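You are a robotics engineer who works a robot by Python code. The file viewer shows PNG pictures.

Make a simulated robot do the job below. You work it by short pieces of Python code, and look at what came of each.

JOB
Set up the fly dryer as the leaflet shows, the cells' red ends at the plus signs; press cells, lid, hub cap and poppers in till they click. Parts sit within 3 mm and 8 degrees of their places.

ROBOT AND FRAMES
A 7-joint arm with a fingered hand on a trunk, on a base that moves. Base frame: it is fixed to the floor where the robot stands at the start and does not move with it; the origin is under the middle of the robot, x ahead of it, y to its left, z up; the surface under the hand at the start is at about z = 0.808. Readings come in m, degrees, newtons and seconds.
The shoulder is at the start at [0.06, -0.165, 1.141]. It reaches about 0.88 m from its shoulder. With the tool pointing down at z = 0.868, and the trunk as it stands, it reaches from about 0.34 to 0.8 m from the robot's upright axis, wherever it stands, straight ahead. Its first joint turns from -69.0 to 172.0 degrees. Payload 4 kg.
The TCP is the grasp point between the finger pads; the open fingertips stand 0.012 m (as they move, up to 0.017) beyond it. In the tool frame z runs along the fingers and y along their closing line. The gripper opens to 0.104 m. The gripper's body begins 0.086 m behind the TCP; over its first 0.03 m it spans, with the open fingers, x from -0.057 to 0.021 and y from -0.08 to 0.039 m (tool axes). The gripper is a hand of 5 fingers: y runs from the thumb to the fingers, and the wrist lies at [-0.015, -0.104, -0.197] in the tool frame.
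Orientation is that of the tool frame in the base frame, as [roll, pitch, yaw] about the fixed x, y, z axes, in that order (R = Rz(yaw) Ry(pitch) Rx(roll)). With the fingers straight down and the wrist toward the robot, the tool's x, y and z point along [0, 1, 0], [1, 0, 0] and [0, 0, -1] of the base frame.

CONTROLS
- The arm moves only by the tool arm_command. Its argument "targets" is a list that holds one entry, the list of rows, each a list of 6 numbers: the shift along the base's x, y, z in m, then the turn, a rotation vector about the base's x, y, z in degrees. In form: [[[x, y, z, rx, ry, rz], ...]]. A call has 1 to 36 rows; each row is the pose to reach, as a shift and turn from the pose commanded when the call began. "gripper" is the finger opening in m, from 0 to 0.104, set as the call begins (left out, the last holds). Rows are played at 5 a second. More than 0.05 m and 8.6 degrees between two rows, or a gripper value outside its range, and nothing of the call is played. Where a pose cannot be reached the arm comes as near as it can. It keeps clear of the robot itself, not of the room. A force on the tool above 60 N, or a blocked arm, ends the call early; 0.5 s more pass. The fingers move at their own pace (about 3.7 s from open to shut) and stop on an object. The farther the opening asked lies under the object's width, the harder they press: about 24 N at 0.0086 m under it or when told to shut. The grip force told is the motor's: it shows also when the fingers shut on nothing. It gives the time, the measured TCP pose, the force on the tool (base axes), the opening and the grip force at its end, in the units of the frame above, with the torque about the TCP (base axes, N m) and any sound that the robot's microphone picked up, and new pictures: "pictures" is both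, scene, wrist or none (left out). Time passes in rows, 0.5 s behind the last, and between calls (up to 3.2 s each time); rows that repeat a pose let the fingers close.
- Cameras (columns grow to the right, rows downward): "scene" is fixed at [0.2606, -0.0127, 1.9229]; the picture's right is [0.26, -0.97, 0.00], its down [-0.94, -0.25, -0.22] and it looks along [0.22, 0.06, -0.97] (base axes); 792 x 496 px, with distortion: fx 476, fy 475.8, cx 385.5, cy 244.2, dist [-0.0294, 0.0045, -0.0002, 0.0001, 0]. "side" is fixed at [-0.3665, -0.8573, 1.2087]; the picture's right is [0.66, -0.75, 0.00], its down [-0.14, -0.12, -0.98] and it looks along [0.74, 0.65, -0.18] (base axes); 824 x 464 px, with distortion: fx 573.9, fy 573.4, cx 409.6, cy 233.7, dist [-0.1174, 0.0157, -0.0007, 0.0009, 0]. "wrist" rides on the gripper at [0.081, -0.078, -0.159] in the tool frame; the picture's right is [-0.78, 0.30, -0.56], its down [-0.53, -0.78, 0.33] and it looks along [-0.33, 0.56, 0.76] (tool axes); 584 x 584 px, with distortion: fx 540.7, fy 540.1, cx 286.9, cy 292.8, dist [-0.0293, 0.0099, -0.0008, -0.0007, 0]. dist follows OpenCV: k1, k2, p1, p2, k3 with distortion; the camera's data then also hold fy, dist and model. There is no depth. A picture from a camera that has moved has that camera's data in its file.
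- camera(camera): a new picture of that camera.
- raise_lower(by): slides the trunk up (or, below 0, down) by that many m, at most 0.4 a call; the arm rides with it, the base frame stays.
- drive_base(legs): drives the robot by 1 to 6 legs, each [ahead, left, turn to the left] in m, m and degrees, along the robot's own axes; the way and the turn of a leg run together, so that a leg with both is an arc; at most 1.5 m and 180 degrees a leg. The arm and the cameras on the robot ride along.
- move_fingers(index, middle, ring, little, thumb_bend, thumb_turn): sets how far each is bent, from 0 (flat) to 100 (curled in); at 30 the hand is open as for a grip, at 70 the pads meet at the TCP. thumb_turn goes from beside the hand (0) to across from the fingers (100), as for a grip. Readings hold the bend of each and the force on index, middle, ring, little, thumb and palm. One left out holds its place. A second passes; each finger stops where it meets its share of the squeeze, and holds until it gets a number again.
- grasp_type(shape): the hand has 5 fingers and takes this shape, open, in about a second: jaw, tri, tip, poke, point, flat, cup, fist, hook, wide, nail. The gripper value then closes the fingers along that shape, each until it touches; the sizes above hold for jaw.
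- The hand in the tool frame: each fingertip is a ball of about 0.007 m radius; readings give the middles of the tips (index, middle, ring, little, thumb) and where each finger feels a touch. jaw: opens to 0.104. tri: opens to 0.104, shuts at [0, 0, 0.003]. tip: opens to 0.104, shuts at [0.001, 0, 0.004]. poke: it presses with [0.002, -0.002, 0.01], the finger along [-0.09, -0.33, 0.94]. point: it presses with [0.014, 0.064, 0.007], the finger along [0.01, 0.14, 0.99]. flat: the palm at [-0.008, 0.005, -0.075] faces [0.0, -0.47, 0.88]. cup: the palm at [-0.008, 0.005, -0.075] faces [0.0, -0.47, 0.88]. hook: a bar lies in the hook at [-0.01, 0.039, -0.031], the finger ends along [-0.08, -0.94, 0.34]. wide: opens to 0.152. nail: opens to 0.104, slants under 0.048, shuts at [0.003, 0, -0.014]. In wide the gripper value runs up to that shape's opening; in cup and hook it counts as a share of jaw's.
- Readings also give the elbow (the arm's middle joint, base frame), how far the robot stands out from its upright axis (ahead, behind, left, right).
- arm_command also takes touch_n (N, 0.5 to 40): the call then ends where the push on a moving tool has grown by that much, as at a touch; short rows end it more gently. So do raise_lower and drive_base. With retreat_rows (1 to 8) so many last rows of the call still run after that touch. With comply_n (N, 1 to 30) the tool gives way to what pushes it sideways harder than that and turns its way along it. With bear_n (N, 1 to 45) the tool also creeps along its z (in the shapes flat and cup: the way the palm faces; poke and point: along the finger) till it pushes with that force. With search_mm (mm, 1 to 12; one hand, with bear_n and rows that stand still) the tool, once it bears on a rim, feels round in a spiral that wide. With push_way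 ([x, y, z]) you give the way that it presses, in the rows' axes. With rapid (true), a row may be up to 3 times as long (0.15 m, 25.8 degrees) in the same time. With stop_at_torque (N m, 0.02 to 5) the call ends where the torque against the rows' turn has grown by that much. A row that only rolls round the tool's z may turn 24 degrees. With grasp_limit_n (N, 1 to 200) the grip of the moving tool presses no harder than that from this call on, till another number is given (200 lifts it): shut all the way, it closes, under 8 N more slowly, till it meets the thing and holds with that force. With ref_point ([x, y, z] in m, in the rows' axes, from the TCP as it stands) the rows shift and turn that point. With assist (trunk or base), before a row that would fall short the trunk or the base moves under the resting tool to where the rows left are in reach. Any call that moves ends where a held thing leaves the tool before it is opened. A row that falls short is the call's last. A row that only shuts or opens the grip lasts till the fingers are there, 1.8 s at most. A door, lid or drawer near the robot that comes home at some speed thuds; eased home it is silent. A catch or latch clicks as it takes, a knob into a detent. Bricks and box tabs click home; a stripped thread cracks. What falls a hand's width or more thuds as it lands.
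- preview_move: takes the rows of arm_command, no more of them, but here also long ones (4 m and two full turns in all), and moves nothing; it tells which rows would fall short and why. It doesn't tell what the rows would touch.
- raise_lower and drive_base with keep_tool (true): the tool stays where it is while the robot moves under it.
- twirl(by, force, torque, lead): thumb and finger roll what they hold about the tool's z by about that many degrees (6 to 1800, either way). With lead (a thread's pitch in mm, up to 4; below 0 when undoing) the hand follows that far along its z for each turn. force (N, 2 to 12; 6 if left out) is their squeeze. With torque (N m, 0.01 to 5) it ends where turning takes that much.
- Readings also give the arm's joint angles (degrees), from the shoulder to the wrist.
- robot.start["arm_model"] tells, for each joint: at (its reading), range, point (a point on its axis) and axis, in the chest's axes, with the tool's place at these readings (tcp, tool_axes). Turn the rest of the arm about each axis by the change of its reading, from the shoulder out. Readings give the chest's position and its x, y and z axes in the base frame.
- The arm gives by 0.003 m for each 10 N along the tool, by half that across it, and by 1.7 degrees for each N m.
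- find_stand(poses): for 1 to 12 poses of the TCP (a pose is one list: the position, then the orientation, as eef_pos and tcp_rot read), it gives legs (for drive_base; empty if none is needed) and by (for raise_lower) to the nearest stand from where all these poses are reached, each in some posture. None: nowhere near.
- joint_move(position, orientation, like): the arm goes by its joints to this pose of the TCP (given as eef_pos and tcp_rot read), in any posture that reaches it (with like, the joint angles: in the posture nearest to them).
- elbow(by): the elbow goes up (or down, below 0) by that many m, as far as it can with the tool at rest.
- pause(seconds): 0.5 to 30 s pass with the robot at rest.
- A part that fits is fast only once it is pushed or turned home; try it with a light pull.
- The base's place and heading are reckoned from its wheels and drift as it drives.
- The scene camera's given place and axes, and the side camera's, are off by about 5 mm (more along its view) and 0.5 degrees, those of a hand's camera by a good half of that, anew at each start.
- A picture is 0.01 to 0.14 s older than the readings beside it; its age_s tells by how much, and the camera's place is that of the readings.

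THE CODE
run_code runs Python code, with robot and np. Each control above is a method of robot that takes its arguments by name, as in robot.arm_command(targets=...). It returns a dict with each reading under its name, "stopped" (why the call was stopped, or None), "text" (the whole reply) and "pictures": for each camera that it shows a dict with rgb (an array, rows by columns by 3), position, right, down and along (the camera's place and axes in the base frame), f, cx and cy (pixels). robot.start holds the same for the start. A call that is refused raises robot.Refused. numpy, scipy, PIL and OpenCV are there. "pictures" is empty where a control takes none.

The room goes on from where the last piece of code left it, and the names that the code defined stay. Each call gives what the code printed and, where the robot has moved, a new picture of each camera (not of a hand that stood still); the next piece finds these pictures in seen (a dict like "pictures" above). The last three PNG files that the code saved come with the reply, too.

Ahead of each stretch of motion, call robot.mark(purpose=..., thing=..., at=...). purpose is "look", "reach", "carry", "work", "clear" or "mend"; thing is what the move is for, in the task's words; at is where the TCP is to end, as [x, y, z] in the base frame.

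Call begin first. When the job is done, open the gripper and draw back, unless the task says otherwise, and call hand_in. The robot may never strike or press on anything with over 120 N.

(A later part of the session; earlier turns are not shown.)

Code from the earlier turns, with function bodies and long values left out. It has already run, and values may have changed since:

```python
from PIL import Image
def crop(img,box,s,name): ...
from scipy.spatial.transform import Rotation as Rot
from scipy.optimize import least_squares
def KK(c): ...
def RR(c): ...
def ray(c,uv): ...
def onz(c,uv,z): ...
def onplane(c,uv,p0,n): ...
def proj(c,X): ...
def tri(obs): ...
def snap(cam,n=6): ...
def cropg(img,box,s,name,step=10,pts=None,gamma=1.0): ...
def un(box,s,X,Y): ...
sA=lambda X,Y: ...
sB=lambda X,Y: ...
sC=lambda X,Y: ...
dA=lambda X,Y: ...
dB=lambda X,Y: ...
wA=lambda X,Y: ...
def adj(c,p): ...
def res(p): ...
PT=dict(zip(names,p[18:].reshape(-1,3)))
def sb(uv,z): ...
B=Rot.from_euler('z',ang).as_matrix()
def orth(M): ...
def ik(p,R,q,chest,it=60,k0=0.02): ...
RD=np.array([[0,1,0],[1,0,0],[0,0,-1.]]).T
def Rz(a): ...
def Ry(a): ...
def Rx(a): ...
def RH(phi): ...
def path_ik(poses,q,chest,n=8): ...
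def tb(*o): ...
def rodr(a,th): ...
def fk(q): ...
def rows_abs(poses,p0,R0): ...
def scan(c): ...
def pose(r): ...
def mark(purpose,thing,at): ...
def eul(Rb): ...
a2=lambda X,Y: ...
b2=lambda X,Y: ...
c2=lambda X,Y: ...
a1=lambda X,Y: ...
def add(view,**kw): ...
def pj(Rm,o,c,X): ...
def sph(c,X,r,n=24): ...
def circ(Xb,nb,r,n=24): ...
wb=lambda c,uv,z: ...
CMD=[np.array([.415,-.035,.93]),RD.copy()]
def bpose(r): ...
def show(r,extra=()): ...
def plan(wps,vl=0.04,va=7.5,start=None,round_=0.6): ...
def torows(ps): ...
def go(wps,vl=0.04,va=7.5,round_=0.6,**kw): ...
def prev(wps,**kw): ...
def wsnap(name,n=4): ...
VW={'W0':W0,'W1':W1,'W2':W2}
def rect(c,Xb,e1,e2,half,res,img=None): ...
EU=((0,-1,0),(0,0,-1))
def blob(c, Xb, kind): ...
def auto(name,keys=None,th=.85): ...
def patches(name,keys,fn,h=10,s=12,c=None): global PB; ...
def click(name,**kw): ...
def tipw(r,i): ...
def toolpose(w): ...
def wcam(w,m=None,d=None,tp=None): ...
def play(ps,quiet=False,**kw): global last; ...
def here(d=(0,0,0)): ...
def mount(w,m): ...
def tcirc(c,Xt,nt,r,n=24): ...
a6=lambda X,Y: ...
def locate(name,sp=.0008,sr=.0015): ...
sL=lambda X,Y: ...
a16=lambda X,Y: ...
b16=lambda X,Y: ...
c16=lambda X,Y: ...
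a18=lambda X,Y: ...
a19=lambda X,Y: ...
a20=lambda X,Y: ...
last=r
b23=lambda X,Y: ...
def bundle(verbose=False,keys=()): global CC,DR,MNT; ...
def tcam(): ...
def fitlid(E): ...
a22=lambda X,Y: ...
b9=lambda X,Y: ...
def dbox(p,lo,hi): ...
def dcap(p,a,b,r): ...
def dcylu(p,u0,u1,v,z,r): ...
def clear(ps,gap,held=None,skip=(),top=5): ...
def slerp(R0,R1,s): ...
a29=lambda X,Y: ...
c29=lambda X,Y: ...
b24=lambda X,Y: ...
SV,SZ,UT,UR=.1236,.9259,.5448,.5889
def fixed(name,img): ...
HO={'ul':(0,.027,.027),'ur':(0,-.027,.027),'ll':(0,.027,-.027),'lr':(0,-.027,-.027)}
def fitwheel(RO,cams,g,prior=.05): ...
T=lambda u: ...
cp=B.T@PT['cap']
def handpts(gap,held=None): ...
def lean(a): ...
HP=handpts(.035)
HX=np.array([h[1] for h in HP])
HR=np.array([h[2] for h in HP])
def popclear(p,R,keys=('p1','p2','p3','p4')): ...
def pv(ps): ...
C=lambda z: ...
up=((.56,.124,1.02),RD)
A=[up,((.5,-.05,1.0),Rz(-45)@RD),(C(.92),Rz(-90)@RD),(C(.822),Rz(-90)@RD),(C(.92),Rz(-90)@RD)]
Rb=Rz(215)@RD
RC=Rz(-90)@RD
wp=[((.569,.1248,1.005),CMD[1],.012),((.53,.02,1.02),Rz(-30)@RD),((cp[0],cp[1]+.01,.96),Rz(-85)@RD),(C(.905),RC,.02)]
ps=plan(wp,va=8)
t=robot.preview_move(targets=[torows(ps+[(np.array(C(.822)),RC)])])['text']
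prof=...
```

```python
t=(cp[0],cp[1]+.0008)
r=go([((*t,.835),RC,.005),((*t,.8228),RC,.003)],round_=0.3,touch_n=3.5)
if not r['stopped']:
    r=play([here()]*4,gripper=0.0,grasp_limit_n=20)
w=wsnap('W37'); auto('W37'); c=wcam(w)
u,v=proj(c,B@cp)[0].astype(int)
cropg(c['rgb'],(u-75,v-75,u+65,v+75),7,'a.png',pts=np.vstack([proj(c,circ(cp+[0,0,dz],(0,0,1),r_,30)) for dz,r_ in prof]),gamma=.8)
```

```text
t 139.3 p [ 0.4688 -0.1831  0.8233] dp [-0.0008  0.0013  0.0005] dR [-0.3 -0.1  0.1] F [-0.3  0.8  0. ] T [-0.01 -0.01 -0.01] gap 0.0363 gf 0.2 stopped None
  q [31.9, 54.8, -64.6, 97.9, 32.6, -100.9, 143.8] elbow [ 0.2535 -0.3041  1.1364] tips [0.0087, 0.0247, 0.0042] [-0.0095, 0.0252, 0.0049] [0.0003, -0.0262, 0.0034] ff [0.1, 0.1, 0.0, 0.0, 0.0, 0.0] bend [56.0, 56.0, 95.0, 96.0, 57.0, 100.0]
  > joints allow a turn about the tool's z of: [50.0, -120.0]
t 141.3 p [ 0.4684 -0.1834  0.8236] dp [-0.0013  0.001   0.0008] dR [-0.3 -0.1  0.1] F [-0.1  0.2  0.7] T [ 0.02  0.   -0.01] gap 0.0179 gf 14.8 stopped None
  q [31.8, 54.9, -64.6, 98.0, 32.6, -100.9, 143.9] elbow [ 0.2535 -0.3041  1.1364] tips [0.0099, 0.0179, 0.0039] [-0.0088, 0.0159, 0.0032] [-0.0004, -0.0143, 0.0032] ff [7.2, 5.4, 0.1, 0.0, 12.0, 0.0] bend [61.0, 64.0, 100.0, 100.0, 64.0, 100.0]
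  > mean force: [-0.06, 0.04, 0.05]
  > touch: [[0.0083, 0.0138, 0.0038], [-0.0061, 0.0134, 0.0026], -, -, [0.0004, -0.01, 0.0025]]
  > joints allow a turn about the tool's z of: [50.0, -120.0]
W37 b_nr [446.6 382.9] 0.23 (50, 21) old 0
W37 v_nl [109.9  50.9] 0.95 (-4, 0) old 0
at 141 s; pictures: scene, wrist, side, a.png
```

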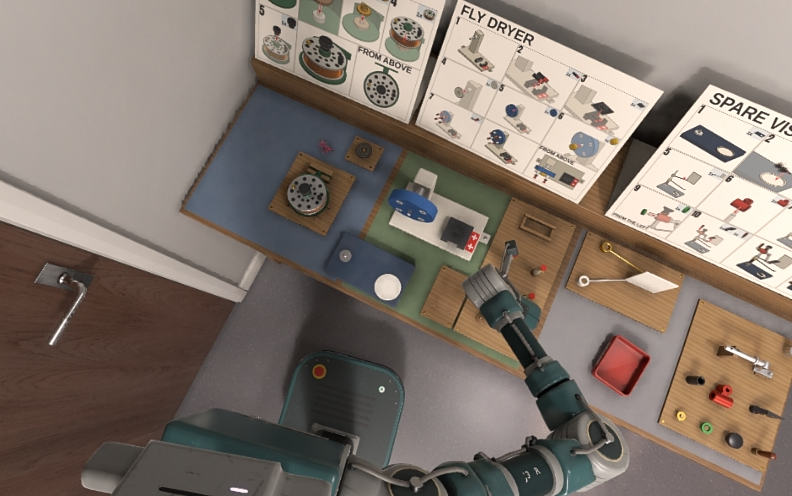

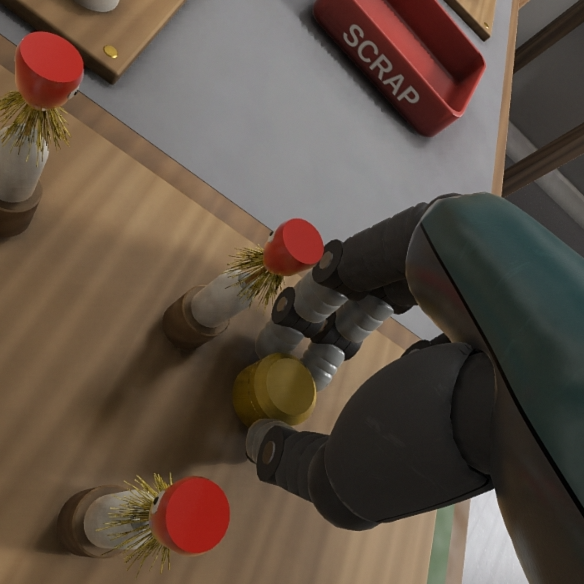

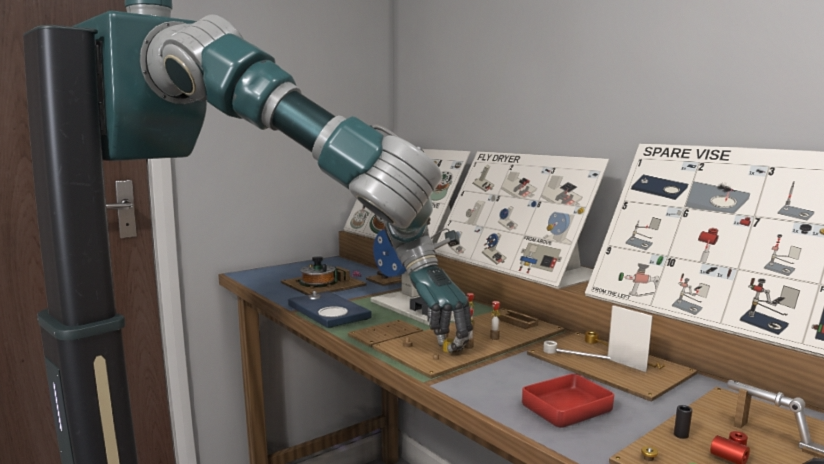

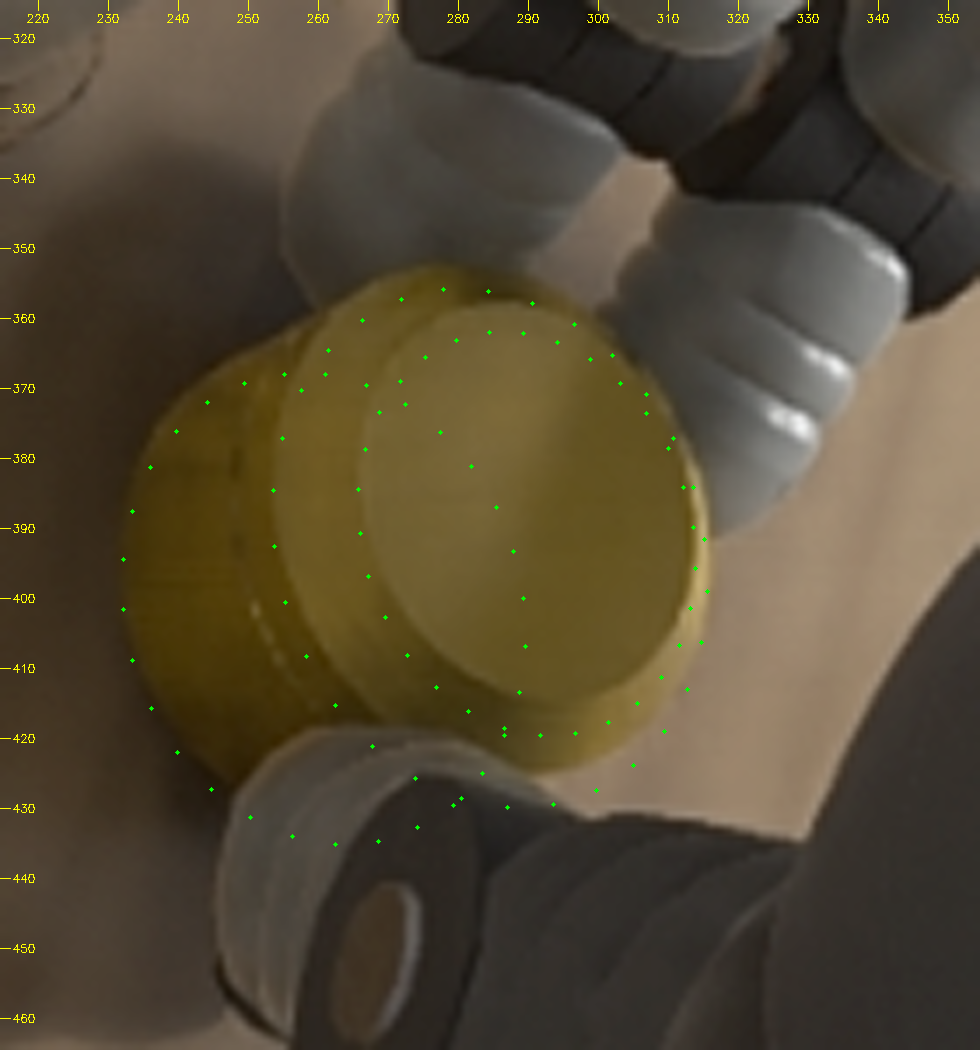

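```python
R1=RH(150)
def mix(psi,f): return Ry(-90*f)@Rz(psi)@RD
print(np.degrees(Rot.from_matrix(mix(120,1)@R1.T).magnitude()))
rv=Rot.from_matrix(R1@RC.T).as_rotvec(); a=np.linalg.norm(rv); rv2=rv*(a-2*np.pi)/a; print(np.degrees(rv2))
L=lambda s:Rot.from_rotvec(rv2*s).as_matrix()@RC
for s in(.25,.5,.75): print(L(s)[:,2])
for nm,Rs in(('geo',[L(.15),L(.45),L(.75)]),('mix',[mix(-50,.03),mix(15,.3),mix(75,.7)])):
    wp=[((*t,.84),RC,.008),((*t,.90),RC,.02),((.46,-.15,.94),Rs[0]),((.45,-.04,.95),Rs[1]),((.46,.07,.94),Rs[2]),((.495,SV,SZ),R1)]
    ps=plan(wp,va=8.3); print(nm,len(ps)); clear(ps[6:],.025,[('held',(0,.002,.005),.016)],skip=('cap',))
    print(robot.preview_move(targets=[torows(ps[::-2][::-1]+[(np.array([.545,SV,SZ]),R1)])])['text'].split('\n')[0])
```

```text
1.6491000408818664e-14
[-139.707    37.4344  139.707 ]
[ 0.031  -0.581  -0.8133]
[ 0.388 -0.836 -0.388]
[ 0.8133 -0.581  -0.031 ]
geo 32
clearance [('p4', (0.0245, 'held', 0)), ('shaft', (0.028, 'held', 25)), ('vise', (0.0298, 'cam', 14)), ('bench', (0.0353, 'cam', 15)), ('wheel', (0.0405, 'held', 25))]
would fall short: row 15 (row 15: the arm would meet the robot's body; short by 0.014 m and 223.0 degrees; another posture of the arm reaches the last pose; with assist the robot looks for a place from which the rows are in reach)
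mix 36
clearance [('p4', (0.0216, 'tip', 0)), ('shaft', (0.028, 'held', 29)), ('wheel', (0.0405, 'held', 29)), ('p3', (0.0423, 'thumbtip', 0)), ('bench', (0.0546, 'cam', 29))]
would fall short: row 16 (row 16: the arm would meet the robot's body; short by 0.011 m and 193.0 degrees; another posture of the arm reaches the last pose; with assist the robot looks for a place from which the rows are in reach)
at 141 s; pictures: scene, wrist, side
```

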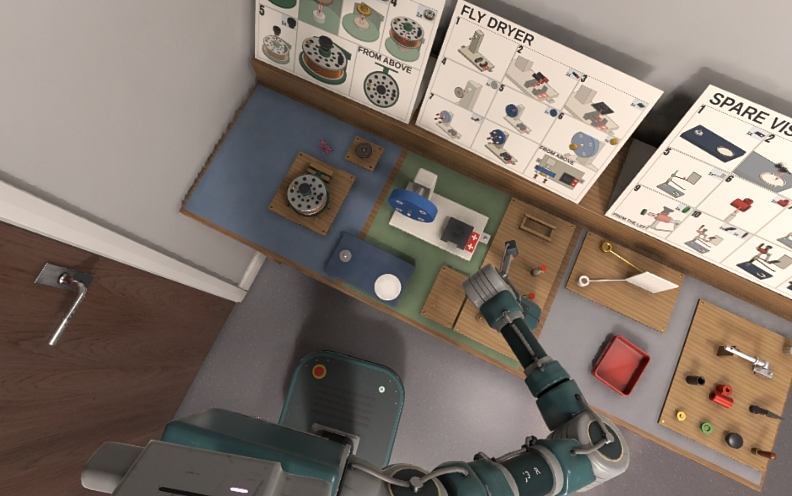

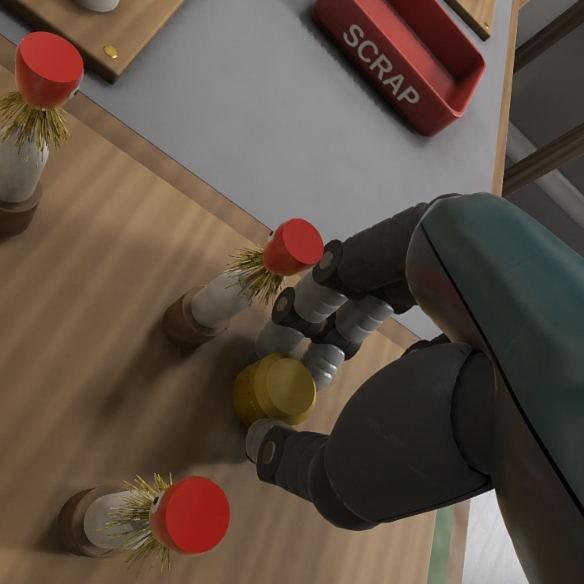

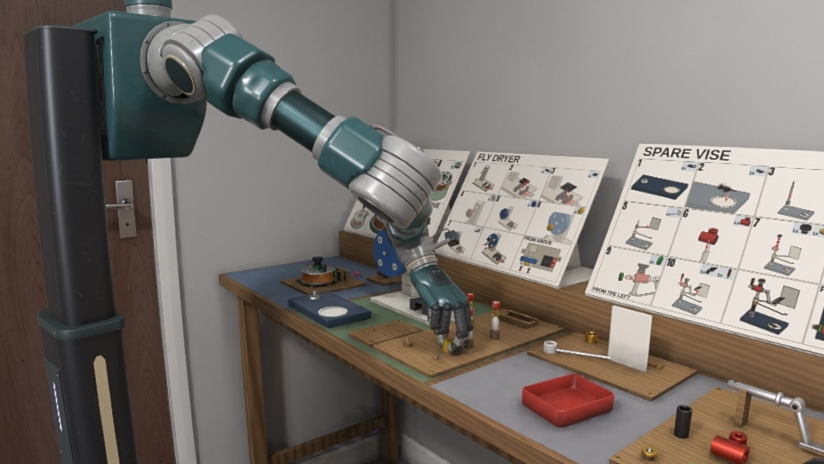

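```python
def torows(ps):
    out=[];pr=np.zeros(3)
    for p,R in ps:
        rv=Rot.from_matrix(R@CMD[1].T).as_rotvec(); a=np.linalg.norm(rv)
        if a>1e-6:
            alt=rv*(a-2*np.pi)/a
            if np.linalg.norm(alt-pr)<np.linalg.norm(rv-pr): rv=alt
        pr=rv; out.append(list(map(float,np.r_[B@(p-CMD[0]),np.degrees(B@rv)])))
    return out
for nm,Rs in(('geo',[L(.15),L(.45),L(.75)]),('mix',[mix(-50,.05),mix(15,.35),mix(75,.72)])):
    wp=[((*t,.84),RC,.008),((*t,.90),RC,.022),((.46,-.15,.94),Rs[0]),((.46,-.04,.95),Rs[1]),((.47,.07,.94),Rs[2]),((.495,SV,SZ),R1)]
    ps=plan(wp,va=8.3); print(nm,len(ps)); clear(ps[6:],.025,[('held',(0,.002,.005),.016)],skip=('cap',))
    rows=np.array(torows(ps)); print(np.linalg.norm(np.diff(rows[:,3:],axis=0),axis=1).max())
    print(robot.preview_move(targets=[torows(ps[::-2][::-1]+[(np.array([.545,SV,SZ]),R1)])])['text'].split('\n')[0])
```

```text
geo 32
clearance [('vise', (0.0229, 'cam', 14)), ('p4', (0.0264, 'tip', 0)), ('shaft', (0.028, 'held', 25)), ('bench', (0.0299, 'cam', 15)), ('wheel', (0.0405, 'held', 25))]
8.263996486808201
every row is in reach
mix 35
clearance [('p4', (0.0238, 'tip', 0)), ('shaft', (0.028, 'held', 28)), ('wheel', (0.0405, 'held', 28)), ('p3', (0.0436, 'thumbtip', 0)), ('bench', (0.0546, 'cam', 28))]
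11.79897665660961
every row is in reach
at 141 s; pictures: scene, wrist, side
```

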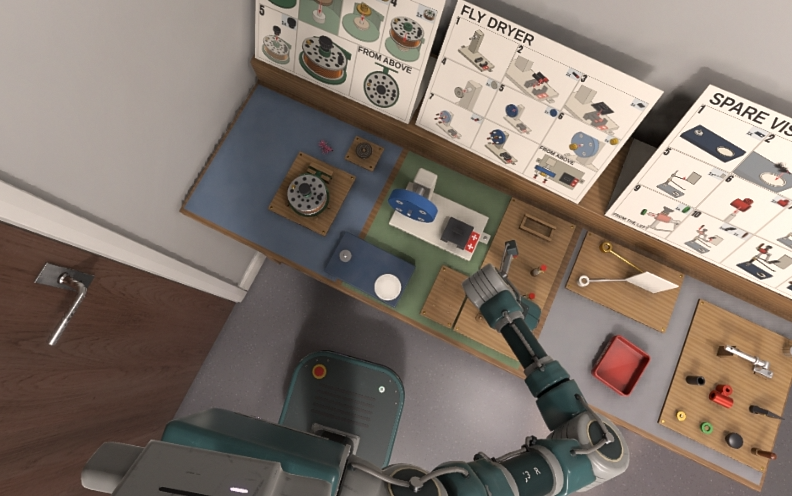

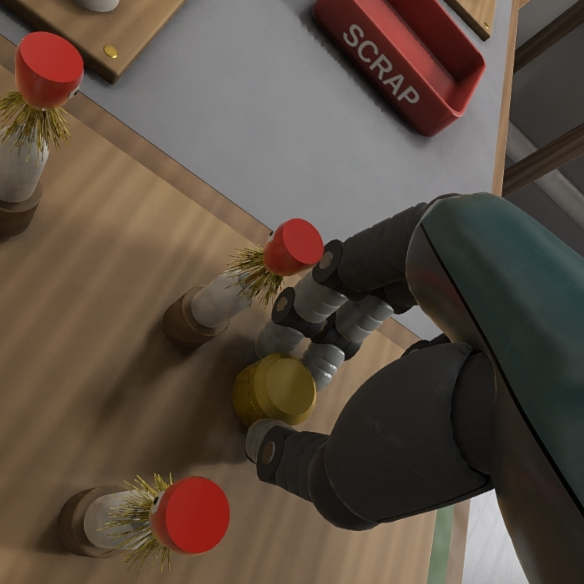

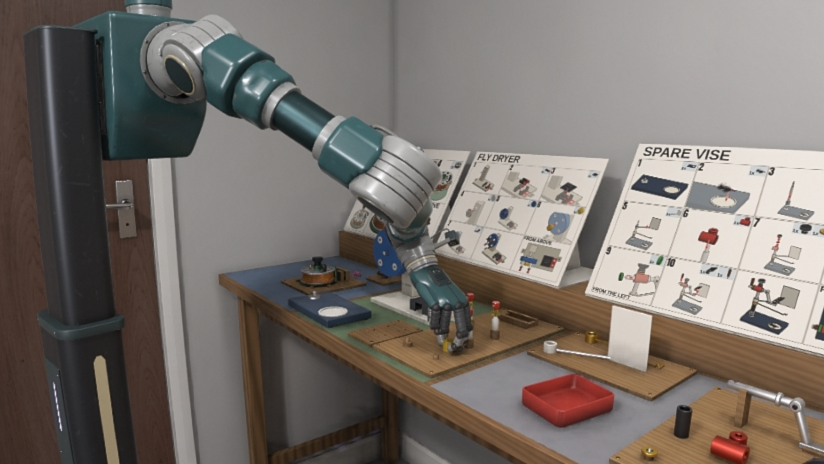

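```python
wp=[((*t,.84),RC,.008),((*t,.90),RC,.022),((.455,-.16,.95),L(.15)),((.455,-.05,.975),L(.45)),((.465,.07,.96),L(.75)),((.497,SV,SZ),R1)]
ps=plan(wp,va=8.3); clear(ps[6:],.025,[('held',(0,.002,.005),.016)],skip=('cap',))
tx=robot.preview_move(targets=[torows(ps[::-2][::-1]+[(np.array([.545,SV,SZ]),R1)])])['text']; assert tx.startswith('every')
mark('carry','hub cap',(.542,SV,SZ))
r=play(ps)
w=wsnap('W38'); c=wcam(w); D38=snap('side',10); S38=snap('scene',10)
cropg(c['rgb'],(130,330,340,490),6,'a.png',step=20,gamma=.7,pts=np.vstack([tcirc(c,(0,.0022,-.0048-dz),(0,0,1),r_,30) for dz,r_ in prof]+[proj(c,PT['shaft'])]))
```

```text
clearance [('shaft', (0.026, 'held', 25)), ('p4', (0.028, 'held', 0)), ('wheel', (0.0385, 'held', 25)), ('vise', (0.0437, 'cam', 14)), ('p3', (0.0456, 'thumbtip', 0))]
t 150.1 p [0.4951 0.1236 0.9259] dp [-0.0019  0.      0.    ] dR [ 0.2 -0.1  0. ] F [-0.1 -0.2 -0.3] T [ 0.02 -0.03  0.  ] gap 0.0175 gf 14.2 stopped None
  q [16.7, 42.7, -68.2, 113.6, -44.0, -42.2, -29.1] elbow [ 0.2107 -0.2571  1.061 ] tips [0.0085, 0.0169, 0.0045] [-0.0088, 0.0159, 0.0032] [0.0003, -0.0154, 0.0041] ff [9.4, 6.5, 0.0, 0.1, 13.5, 0.0] bend [62.0, 64.0, 100.0, 100.0, 64.0, 100.0]
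  > touch: [[0.0075, 0.0136, 0.0038], [-0.0062, 0.0121, 0.0041], -, -, [0.0, -0.0115, 0.0033]]
  > joints allow a turn about the tool's z of: [20.0, -160.0]
at 150 s; pictures: scene, wrist, side, a.png
```

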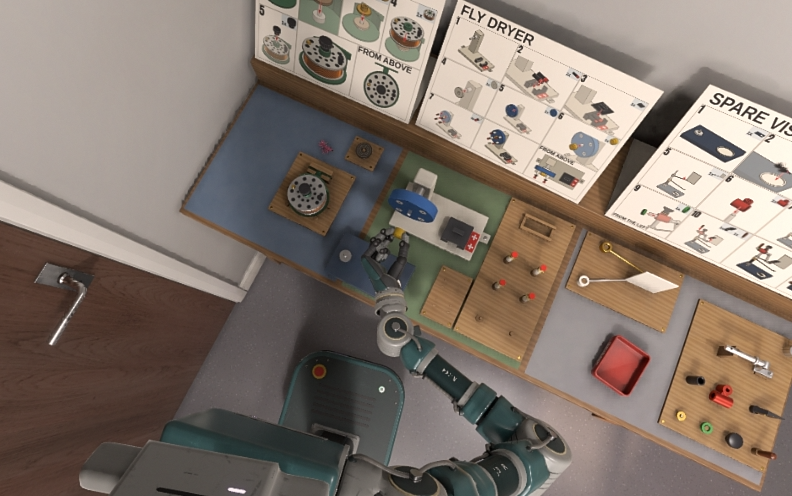

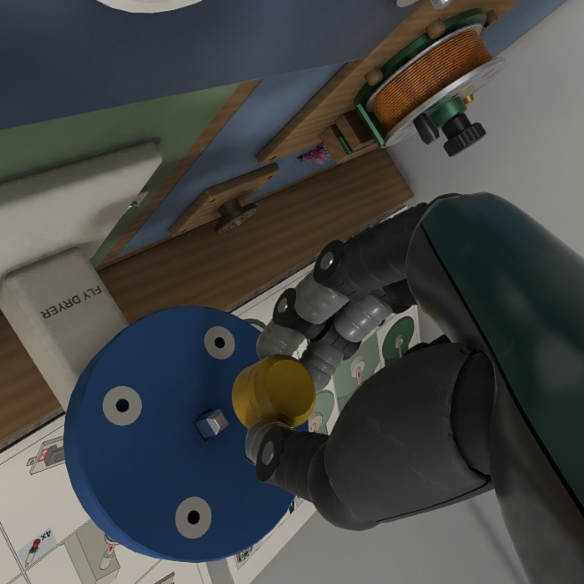

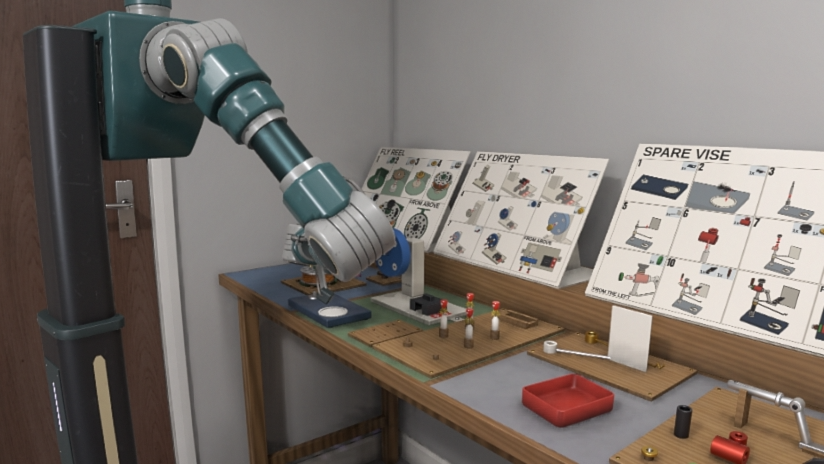

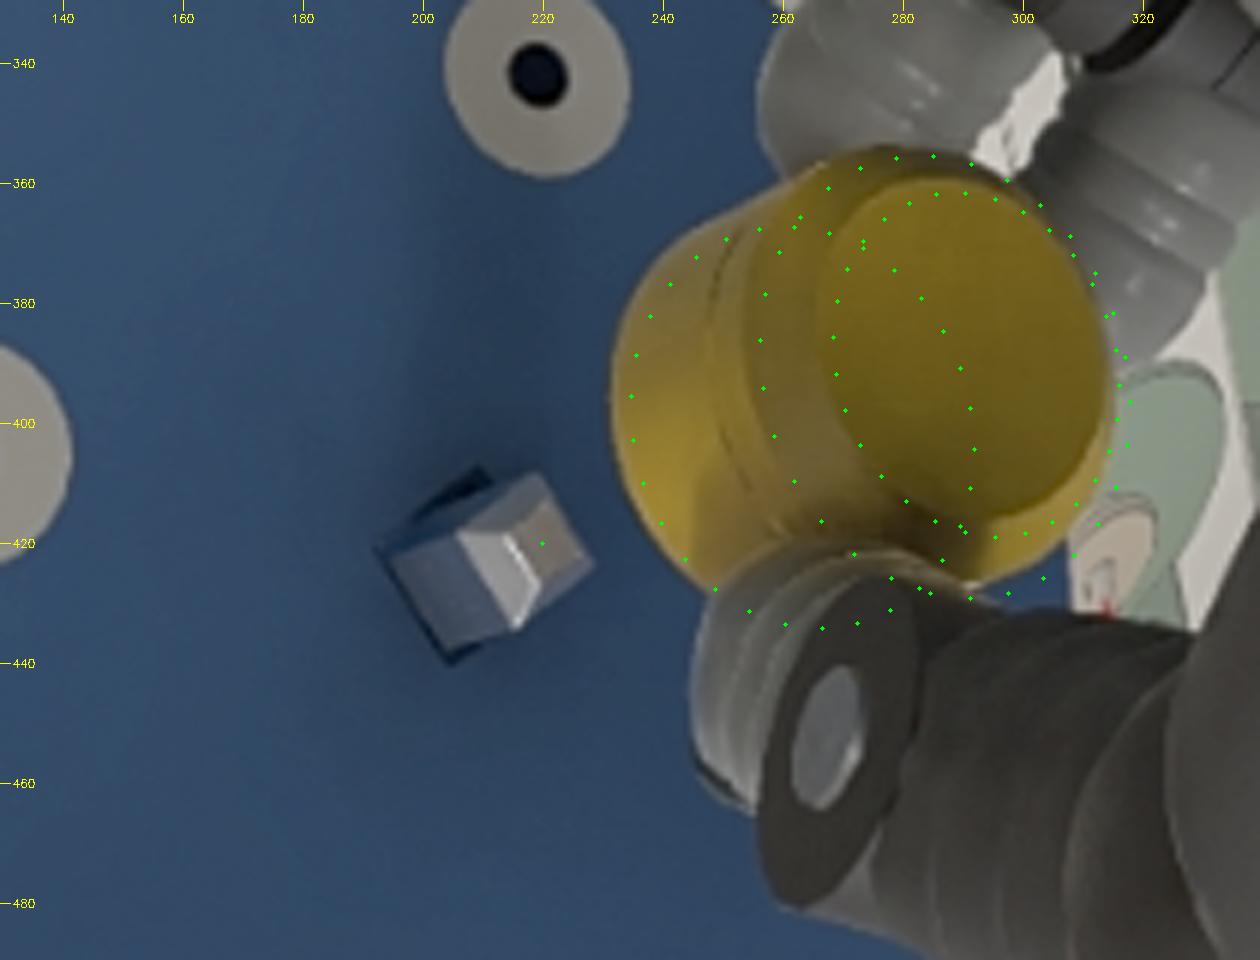

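```python
import inspect
w=VW['W38']; c=wcam(w); p,R=c['tool']; print(B.T@p)
print(prof)
pts=[]
for z,r in ((-0.0048,0.0075),(0.0142,0.010)):
    pass
cropg(w['rgb'],(130,300,400,560),4,'a.png',step=20)
Image.fromarray(w['rgb']).save('b.png')
```

```text
[0.4956 0.1232 0.9257]
[(0, 0.01), (-0.003, 0.013), (-0.019, 0.0125)]
at 150 s; pictures: a.png, b.png
```

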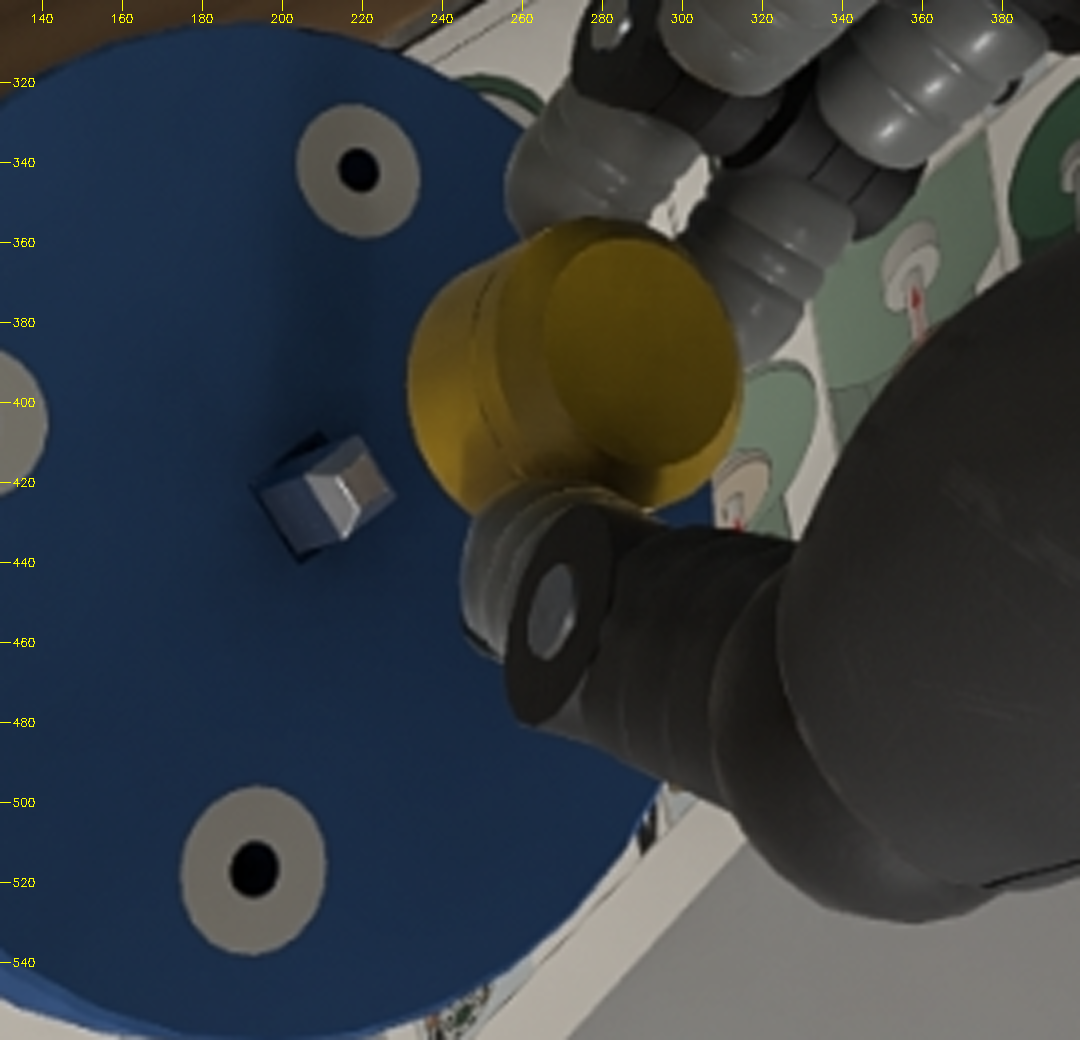

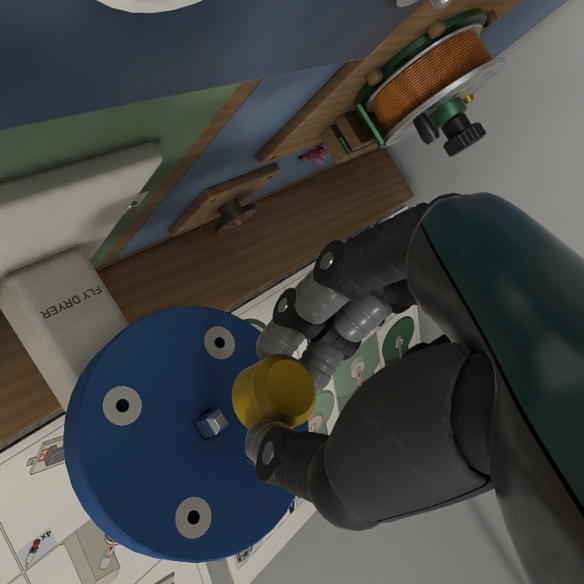

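```python
def capov(c,x,y,z0,n=(0,0,1)):
    n=np.array(n,float); n/=np.linalg.norm(n)
    return np.vstack([tcirc(c,np.array((x,y,z0))-dz*n,n,r,36) for dz,r in prof])
cropg(w['rgb'],(210,335,335,450),8,'a.png',step=10,pts=capov(c,.0012,.0024,-.0048),gamma=.7)
print(HO)
RO38=[]
for k in HO:
    Xb=np.array([.556,SV,SZ])+np.array(HO[k]); 
    try:
        uv,sc,d=blob(c,Xb,'ring'); print(k,np.round(uv,1),round(sc,2),d)
        if sc>.85: RO38.append(('W',k,uv))
    except Exception as e: print(k,e)
```

```text
{'ul': (0, 0.027, 0.027), 'ur': (0, -0.027, 0.027), 'll': (0, 0.027, -0.027), 'lr': (0, -0.027, -0.027)}
ul [278.  452.8] 0.16 (50, -36)
ur [193.2 516.8] 0.97 (4, 6)
ll [219.4 342.2] 0.97 (-1, 4)
lr [122.1 405.2] 0.97 (4, 4)
at 150 s; pictures: a.png
```

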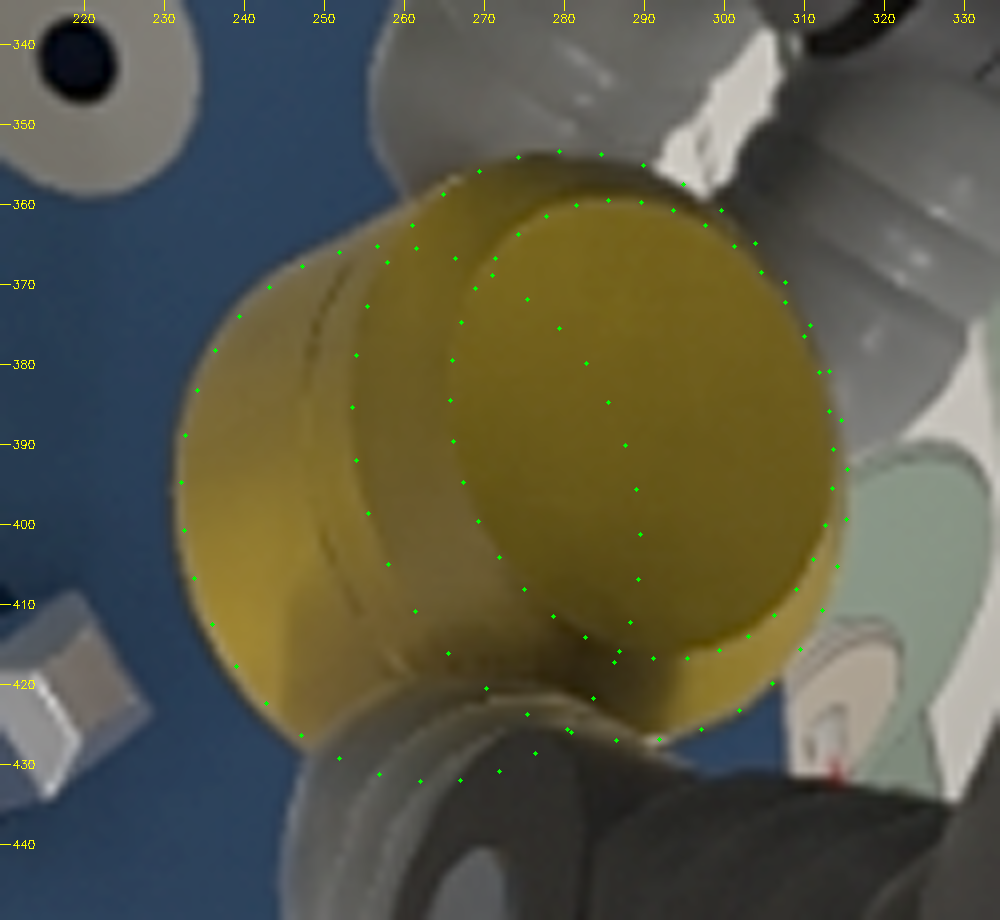

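```python
off=R1@np.array([.0012,.0024,0]); CV,CZ=SV-off[1]+.0002,SZ-off[2]; print(CV,CZ,EU)
mark('carry','hub cap',(0.5425,CV,CZ))
r=go([((0.520,CV,CZ),R1,.006),((0.528,CV,CZ),R1,.004),((0.5415,CV,CZ),R1,.0016)],touch_n=5,round_=.4)
w=wsnap('W39'); c=wcam(w)
cropg(w['rgb'],(190,315,355,470),6,'a.png',step=10,pts=capov(c,.0012,.0024,-.0048),gamma=.7)
```

```text
0.12232153903091736 0.9281392304845413 ((0, -1, 0), (0, 0, -1))
t 153.6 p [0.5408 0.1229 0.9284] dp [-0.0007  0.0006  0.0003] dR [0.3 0.  0.1] F [-0.4  1.1  0. ] T [0.03 0.05 0.03] gap 0.0179 gf 14.3 stopped None
  q [21.6, 42.0, -66.8, 108.8, -39.0, -37.9, -29.7] elbow [ 0.2309 -0.2527  1.0682] tips [0.0095, 0.0177, 0.0043] [-0.0088, 0.0159, 0.0032] [0.0003, -0.0154, 0.0041] ff [9.6, 6.8, 0.0, 0.0, 12.4, 0.1] bend [62.0, 64.0, 100.0, 100.0, 64.0, 100.0]
  > touch: [[0.0071, 0.0143, 0.0041], [-0.0053, 0.0126, 0.0035], -, -, [-0.0003, -0.0108, 0.0033]]
  > joints allow a turn about the tool's z of: [20.0, -160.0]
at 154 s; pictures: scene, wrist, side, a.png
```

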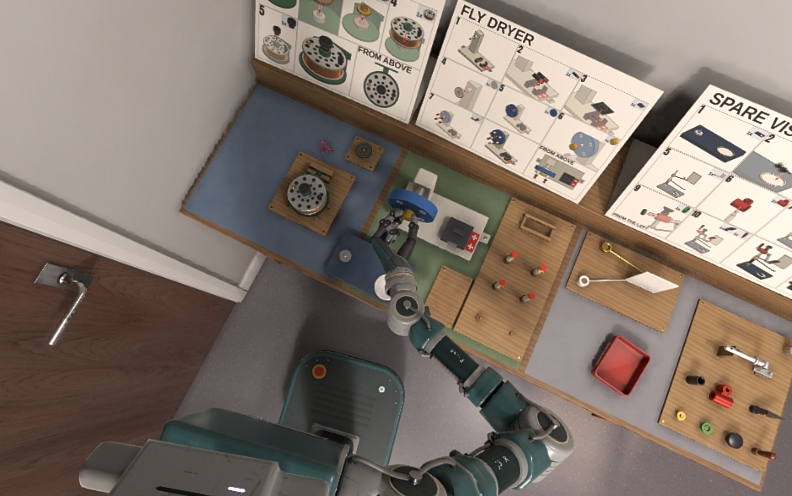

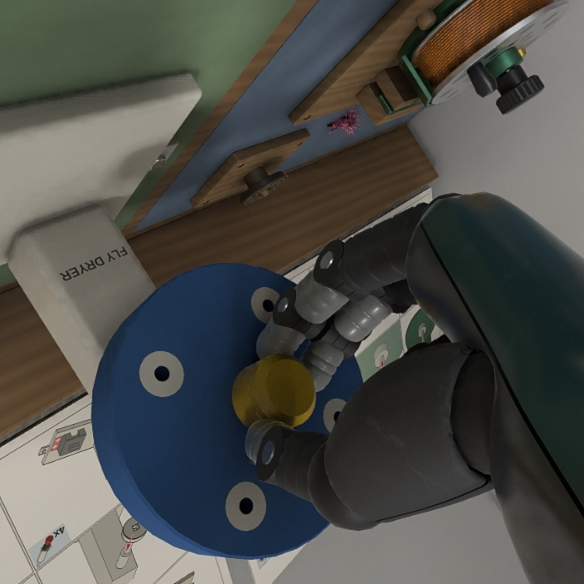

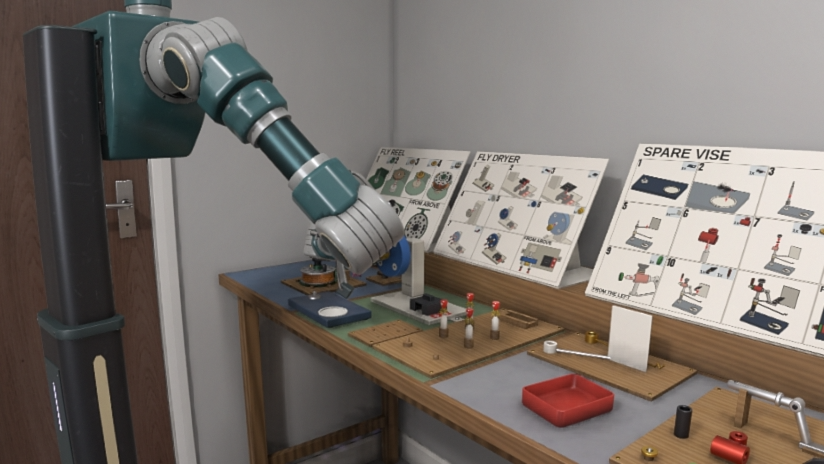

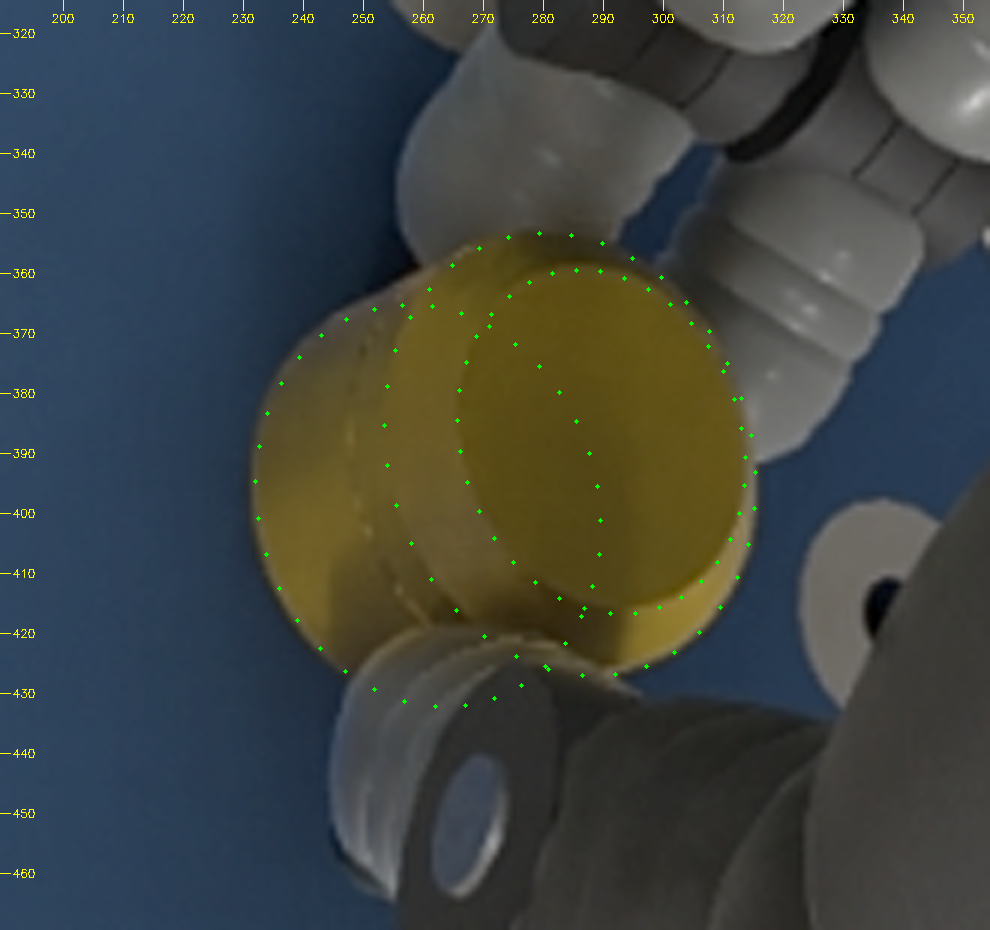

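```python
mark('work','hub cap',(0.547,CV,CZ))
ps=[(np.array([0.5415+.001*i,CV,CZ]),R1) for i in range(1,8)]
r=play(ps,touch_n=16)
print([l for l in r['text'].split('\n') if 'heard' in l or 'sound' in l])
w=wsnap('W40'); c=wcam(w)
cropg(w['rgb'],(190,315,355,470),6,'a.png',step=10,pts=capov(c,.0012,.0024,-.0048),gamma=.7)
```

```text
t 155.2 p [0.5421 0.1229 0.9261] dp [-0.0064  0.0005 -0.002 ] dR [0.3 0.1 0.2] F [-8.7 -0.2  0.2] T [0.03 0.01 0.04] gap 0.0184 gf 20.4 stopped None
  q [22.0, 41.9, -66.8, 108.1, -38.5, -37.3, -29.7] elbow [ 0.233  -0.2507  1.0697] tips [0.0083, 0.0167, 0.0033] [-0.0101, 0.0154, 0.0023] [0.0003, -0.0154, 0.0041] ff [12.7, 7.9, 0.1, 0.1, 19.0, 0.0] bend [62.0, 65.0, 100.0, 100.0, 64.0, 100.0]
  > touch: [[0.0074, 0.013, 0.0029], [-0.0058, 0.0129, 0.0042], -, -, [0.0004, -0.011, 0.0023]]
  > joints allow a turn about the tool's z of: [20.0, -120.0]
[]
at 155 s; pictures: scene, wrist, side, a.png
```

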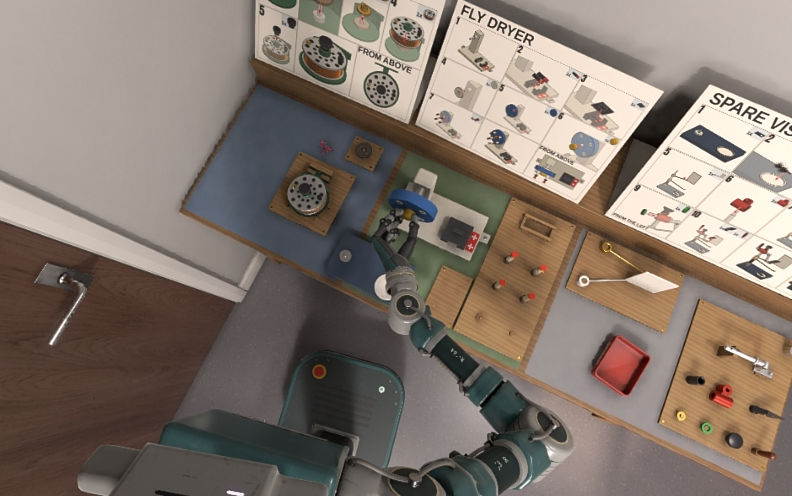

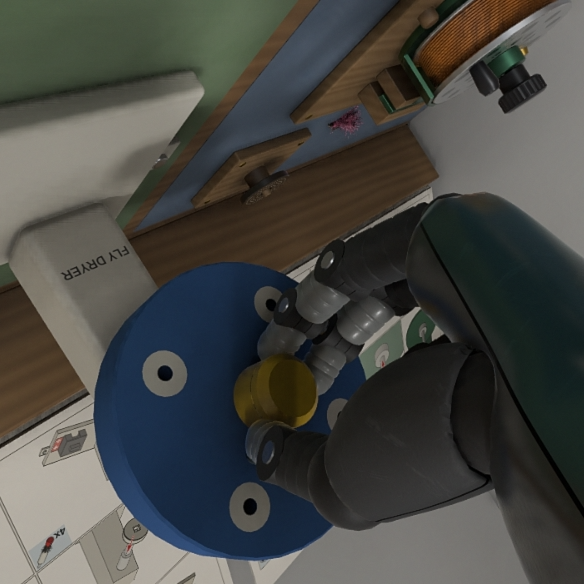

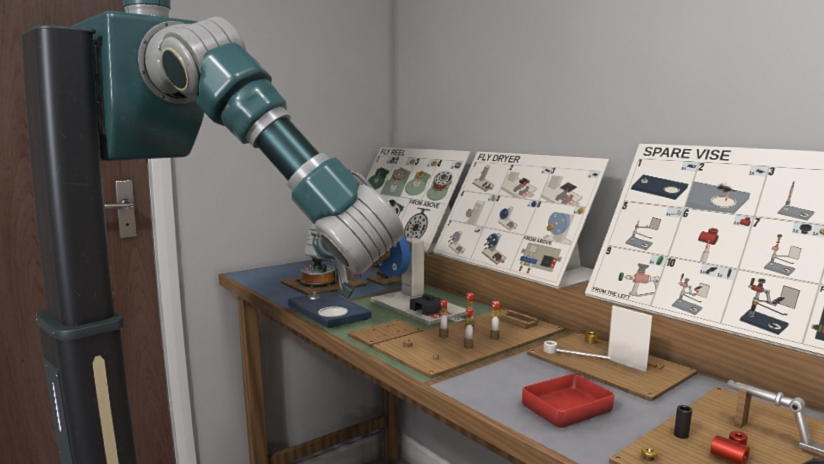

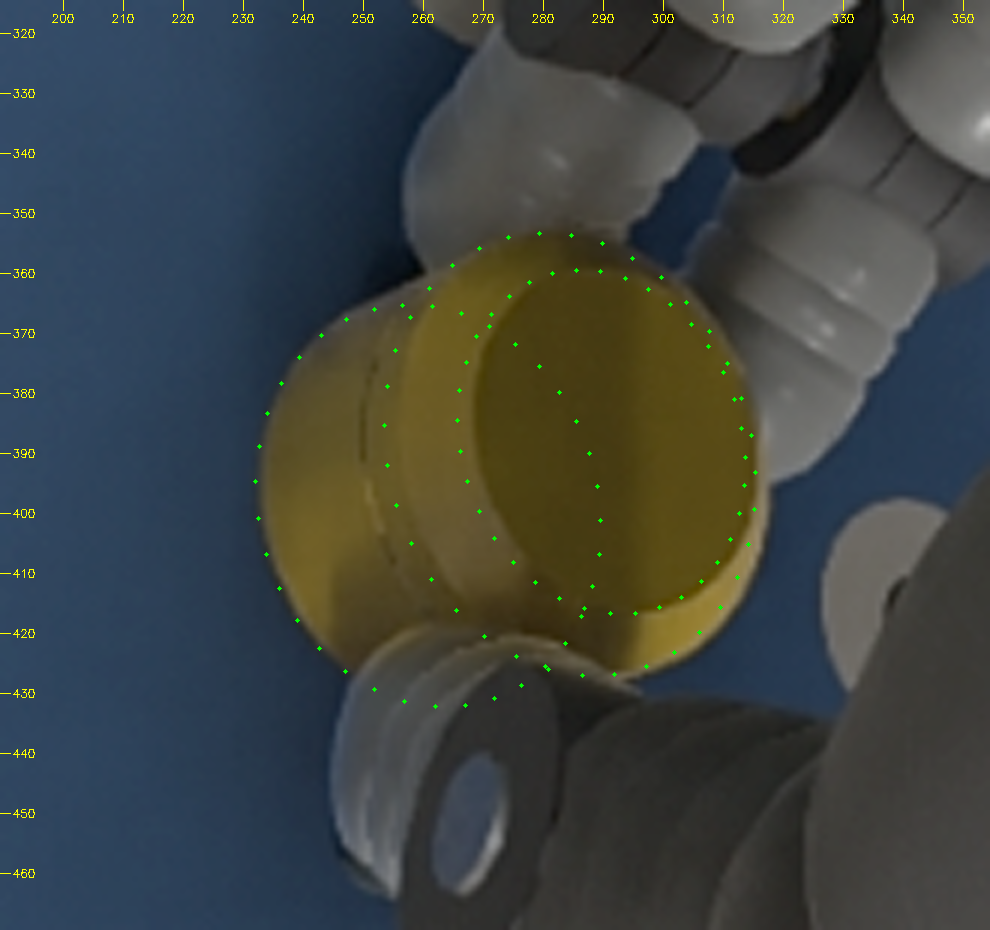

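```python
def ringfit(name,keys=('ur','lr','ll','ul'),u0=.556,th=.85):
    w=VW[name]; c=wcam(w); O=[]
    for k in keys:
        Xb=np.array([u0,SV,SZ])+np.array(HO[k]); uv,sc,d=blob(c,Xb,'ring'); print(name,k,np.round(uv,1),round(sc,2),d)
        if sc>th: O.append((k,uv))
    f=lambda x: np.r_[np.concatenate([proj(c,B@(x[:3]+Rx(np.degrees(x[3]))@np.array(HO[k])))[0]-uv for k,uv in O])/.25,x[3]/.05]
    s=least_squares(f,[u0,SV,SZ,0],x_scale=.001); sd=np.sqrt(np.diag(np.linalg.inv(s.jac.T@s.jac)))
    print(' wheel',s.x[:3],'roll',np.degrees(s.x[3]).round(2),'sd',sd[:3],'cost',round(s.cost,2),'tool',B.T@c['tool'][0],'wheel-tool',s.x[:3]-B.T@c['tool'][0]); return s.x
for n in ('W38','W39','W40'): ringfit(n)
print(last['text'])
```

```text
W38 ur [193.2 516.8] 0.97 (4, 6)
W38 lr [122.1 405.2] 0.97 (4, 4)
W38 ll [219.4 342.2] 0.97 (-1, 4)
W38 ul [278.  452.8] 0.16 (50, -36)
 wheel [0.5556 0.1232 0.9254] roll 0.14 sd [0.0004 0.0002 0.0001] cost 4.94 tool [0.4956 0.1232 0.9257] wheel-tool [ 0.0601 -0.0001 -0.0002]
W39 ur [245.9 505.6] 0.96 (14, 12)
W39 lr [161.4 373.1] 0.97 (14, 9)
W39 ll [267.4 304.6] 0.61 (10, 11)
W39 ul [337.9 416.7] 0.64 (11, 13)
 wheel [0.557  0.1227 0.925 ] roll -0.0 sd [0.0004 0.0002 0.0001] cost 0.0 tool [0.5412 0.1218 0.9283] wheel-tool [ 0.0158  0.0009 -0.0033]
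W40 ur [249.7 506.3] 0.96 (5, 16)
W40 lr [164.7 372.7] 0.97 (4, 16)
W40 ll [270.4 303.7] 0.65 (-3, 19)
W40 ul [341.3 416.7] 0.58 (-1, 17)
 wheel [0.556  0.1231 0.9243] roll 0.11 sd [0.0004 0.0002 0.0001] cost 0.0 tool [0.5421 0.1221 0.9271] wheel-tool [ 0.0139  0.001  -0.0028]
t: 155.2
eef_pos: [0.5554, 0.0222, 0.9261]
tcp_rot: [-90.2, 60.3, -100.5]
contact_force: [-8.6, 1.4, 0.2]
torque: [0.03, 0.0, 0.04]
finger_gap: 0.0184
grasp_force: 20.4
shape: tri
bend: [62.0, 65.0, 100.0, 100.0, 64.0, 100.0]
finger forces: [12.7, 7.9, 0.1, 0.1, 19.0, 0.0]
fingertips: [[0.0083, 0.0167, 0.0033], [-0.0101, 0.0154, 0.0023], [-0.0245, -0.0052, -0.0661], [-0.0369, -0.0053, -0.07], [0.0003, -0.0154, 0.0041]]
touch: [[0.0074, 0.013, 0.0029], [-0.0058, 0.0129, 0.0042], -, -, [0.0004, -0.011, 0.0023]]
joint angles: [22.0, 41.9, -66.8, 108.1, -38.5, -37.3, -29.7]
elbow: [0.1835, -0.2889, 1.0697]
joints allow a turn about the tool's z of: [20.0, -120.0]
trunk travel left (down, up): [-0.807, 0.103]
robot x, y, heading: [0.0165, 0.0912, -0.1]
stands out: [0.554, 0.24, 0.24, 0.455]
chest position: [0.0183, 0.0897, 1.3119]
chest axes: [[1.0, -0.0024, -0.0002], [0.0024, 1.0, 0.0022], [0.0002, -0.0022, 1.0]]
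at 155 s; pictures: none, as the robot has not moved
```

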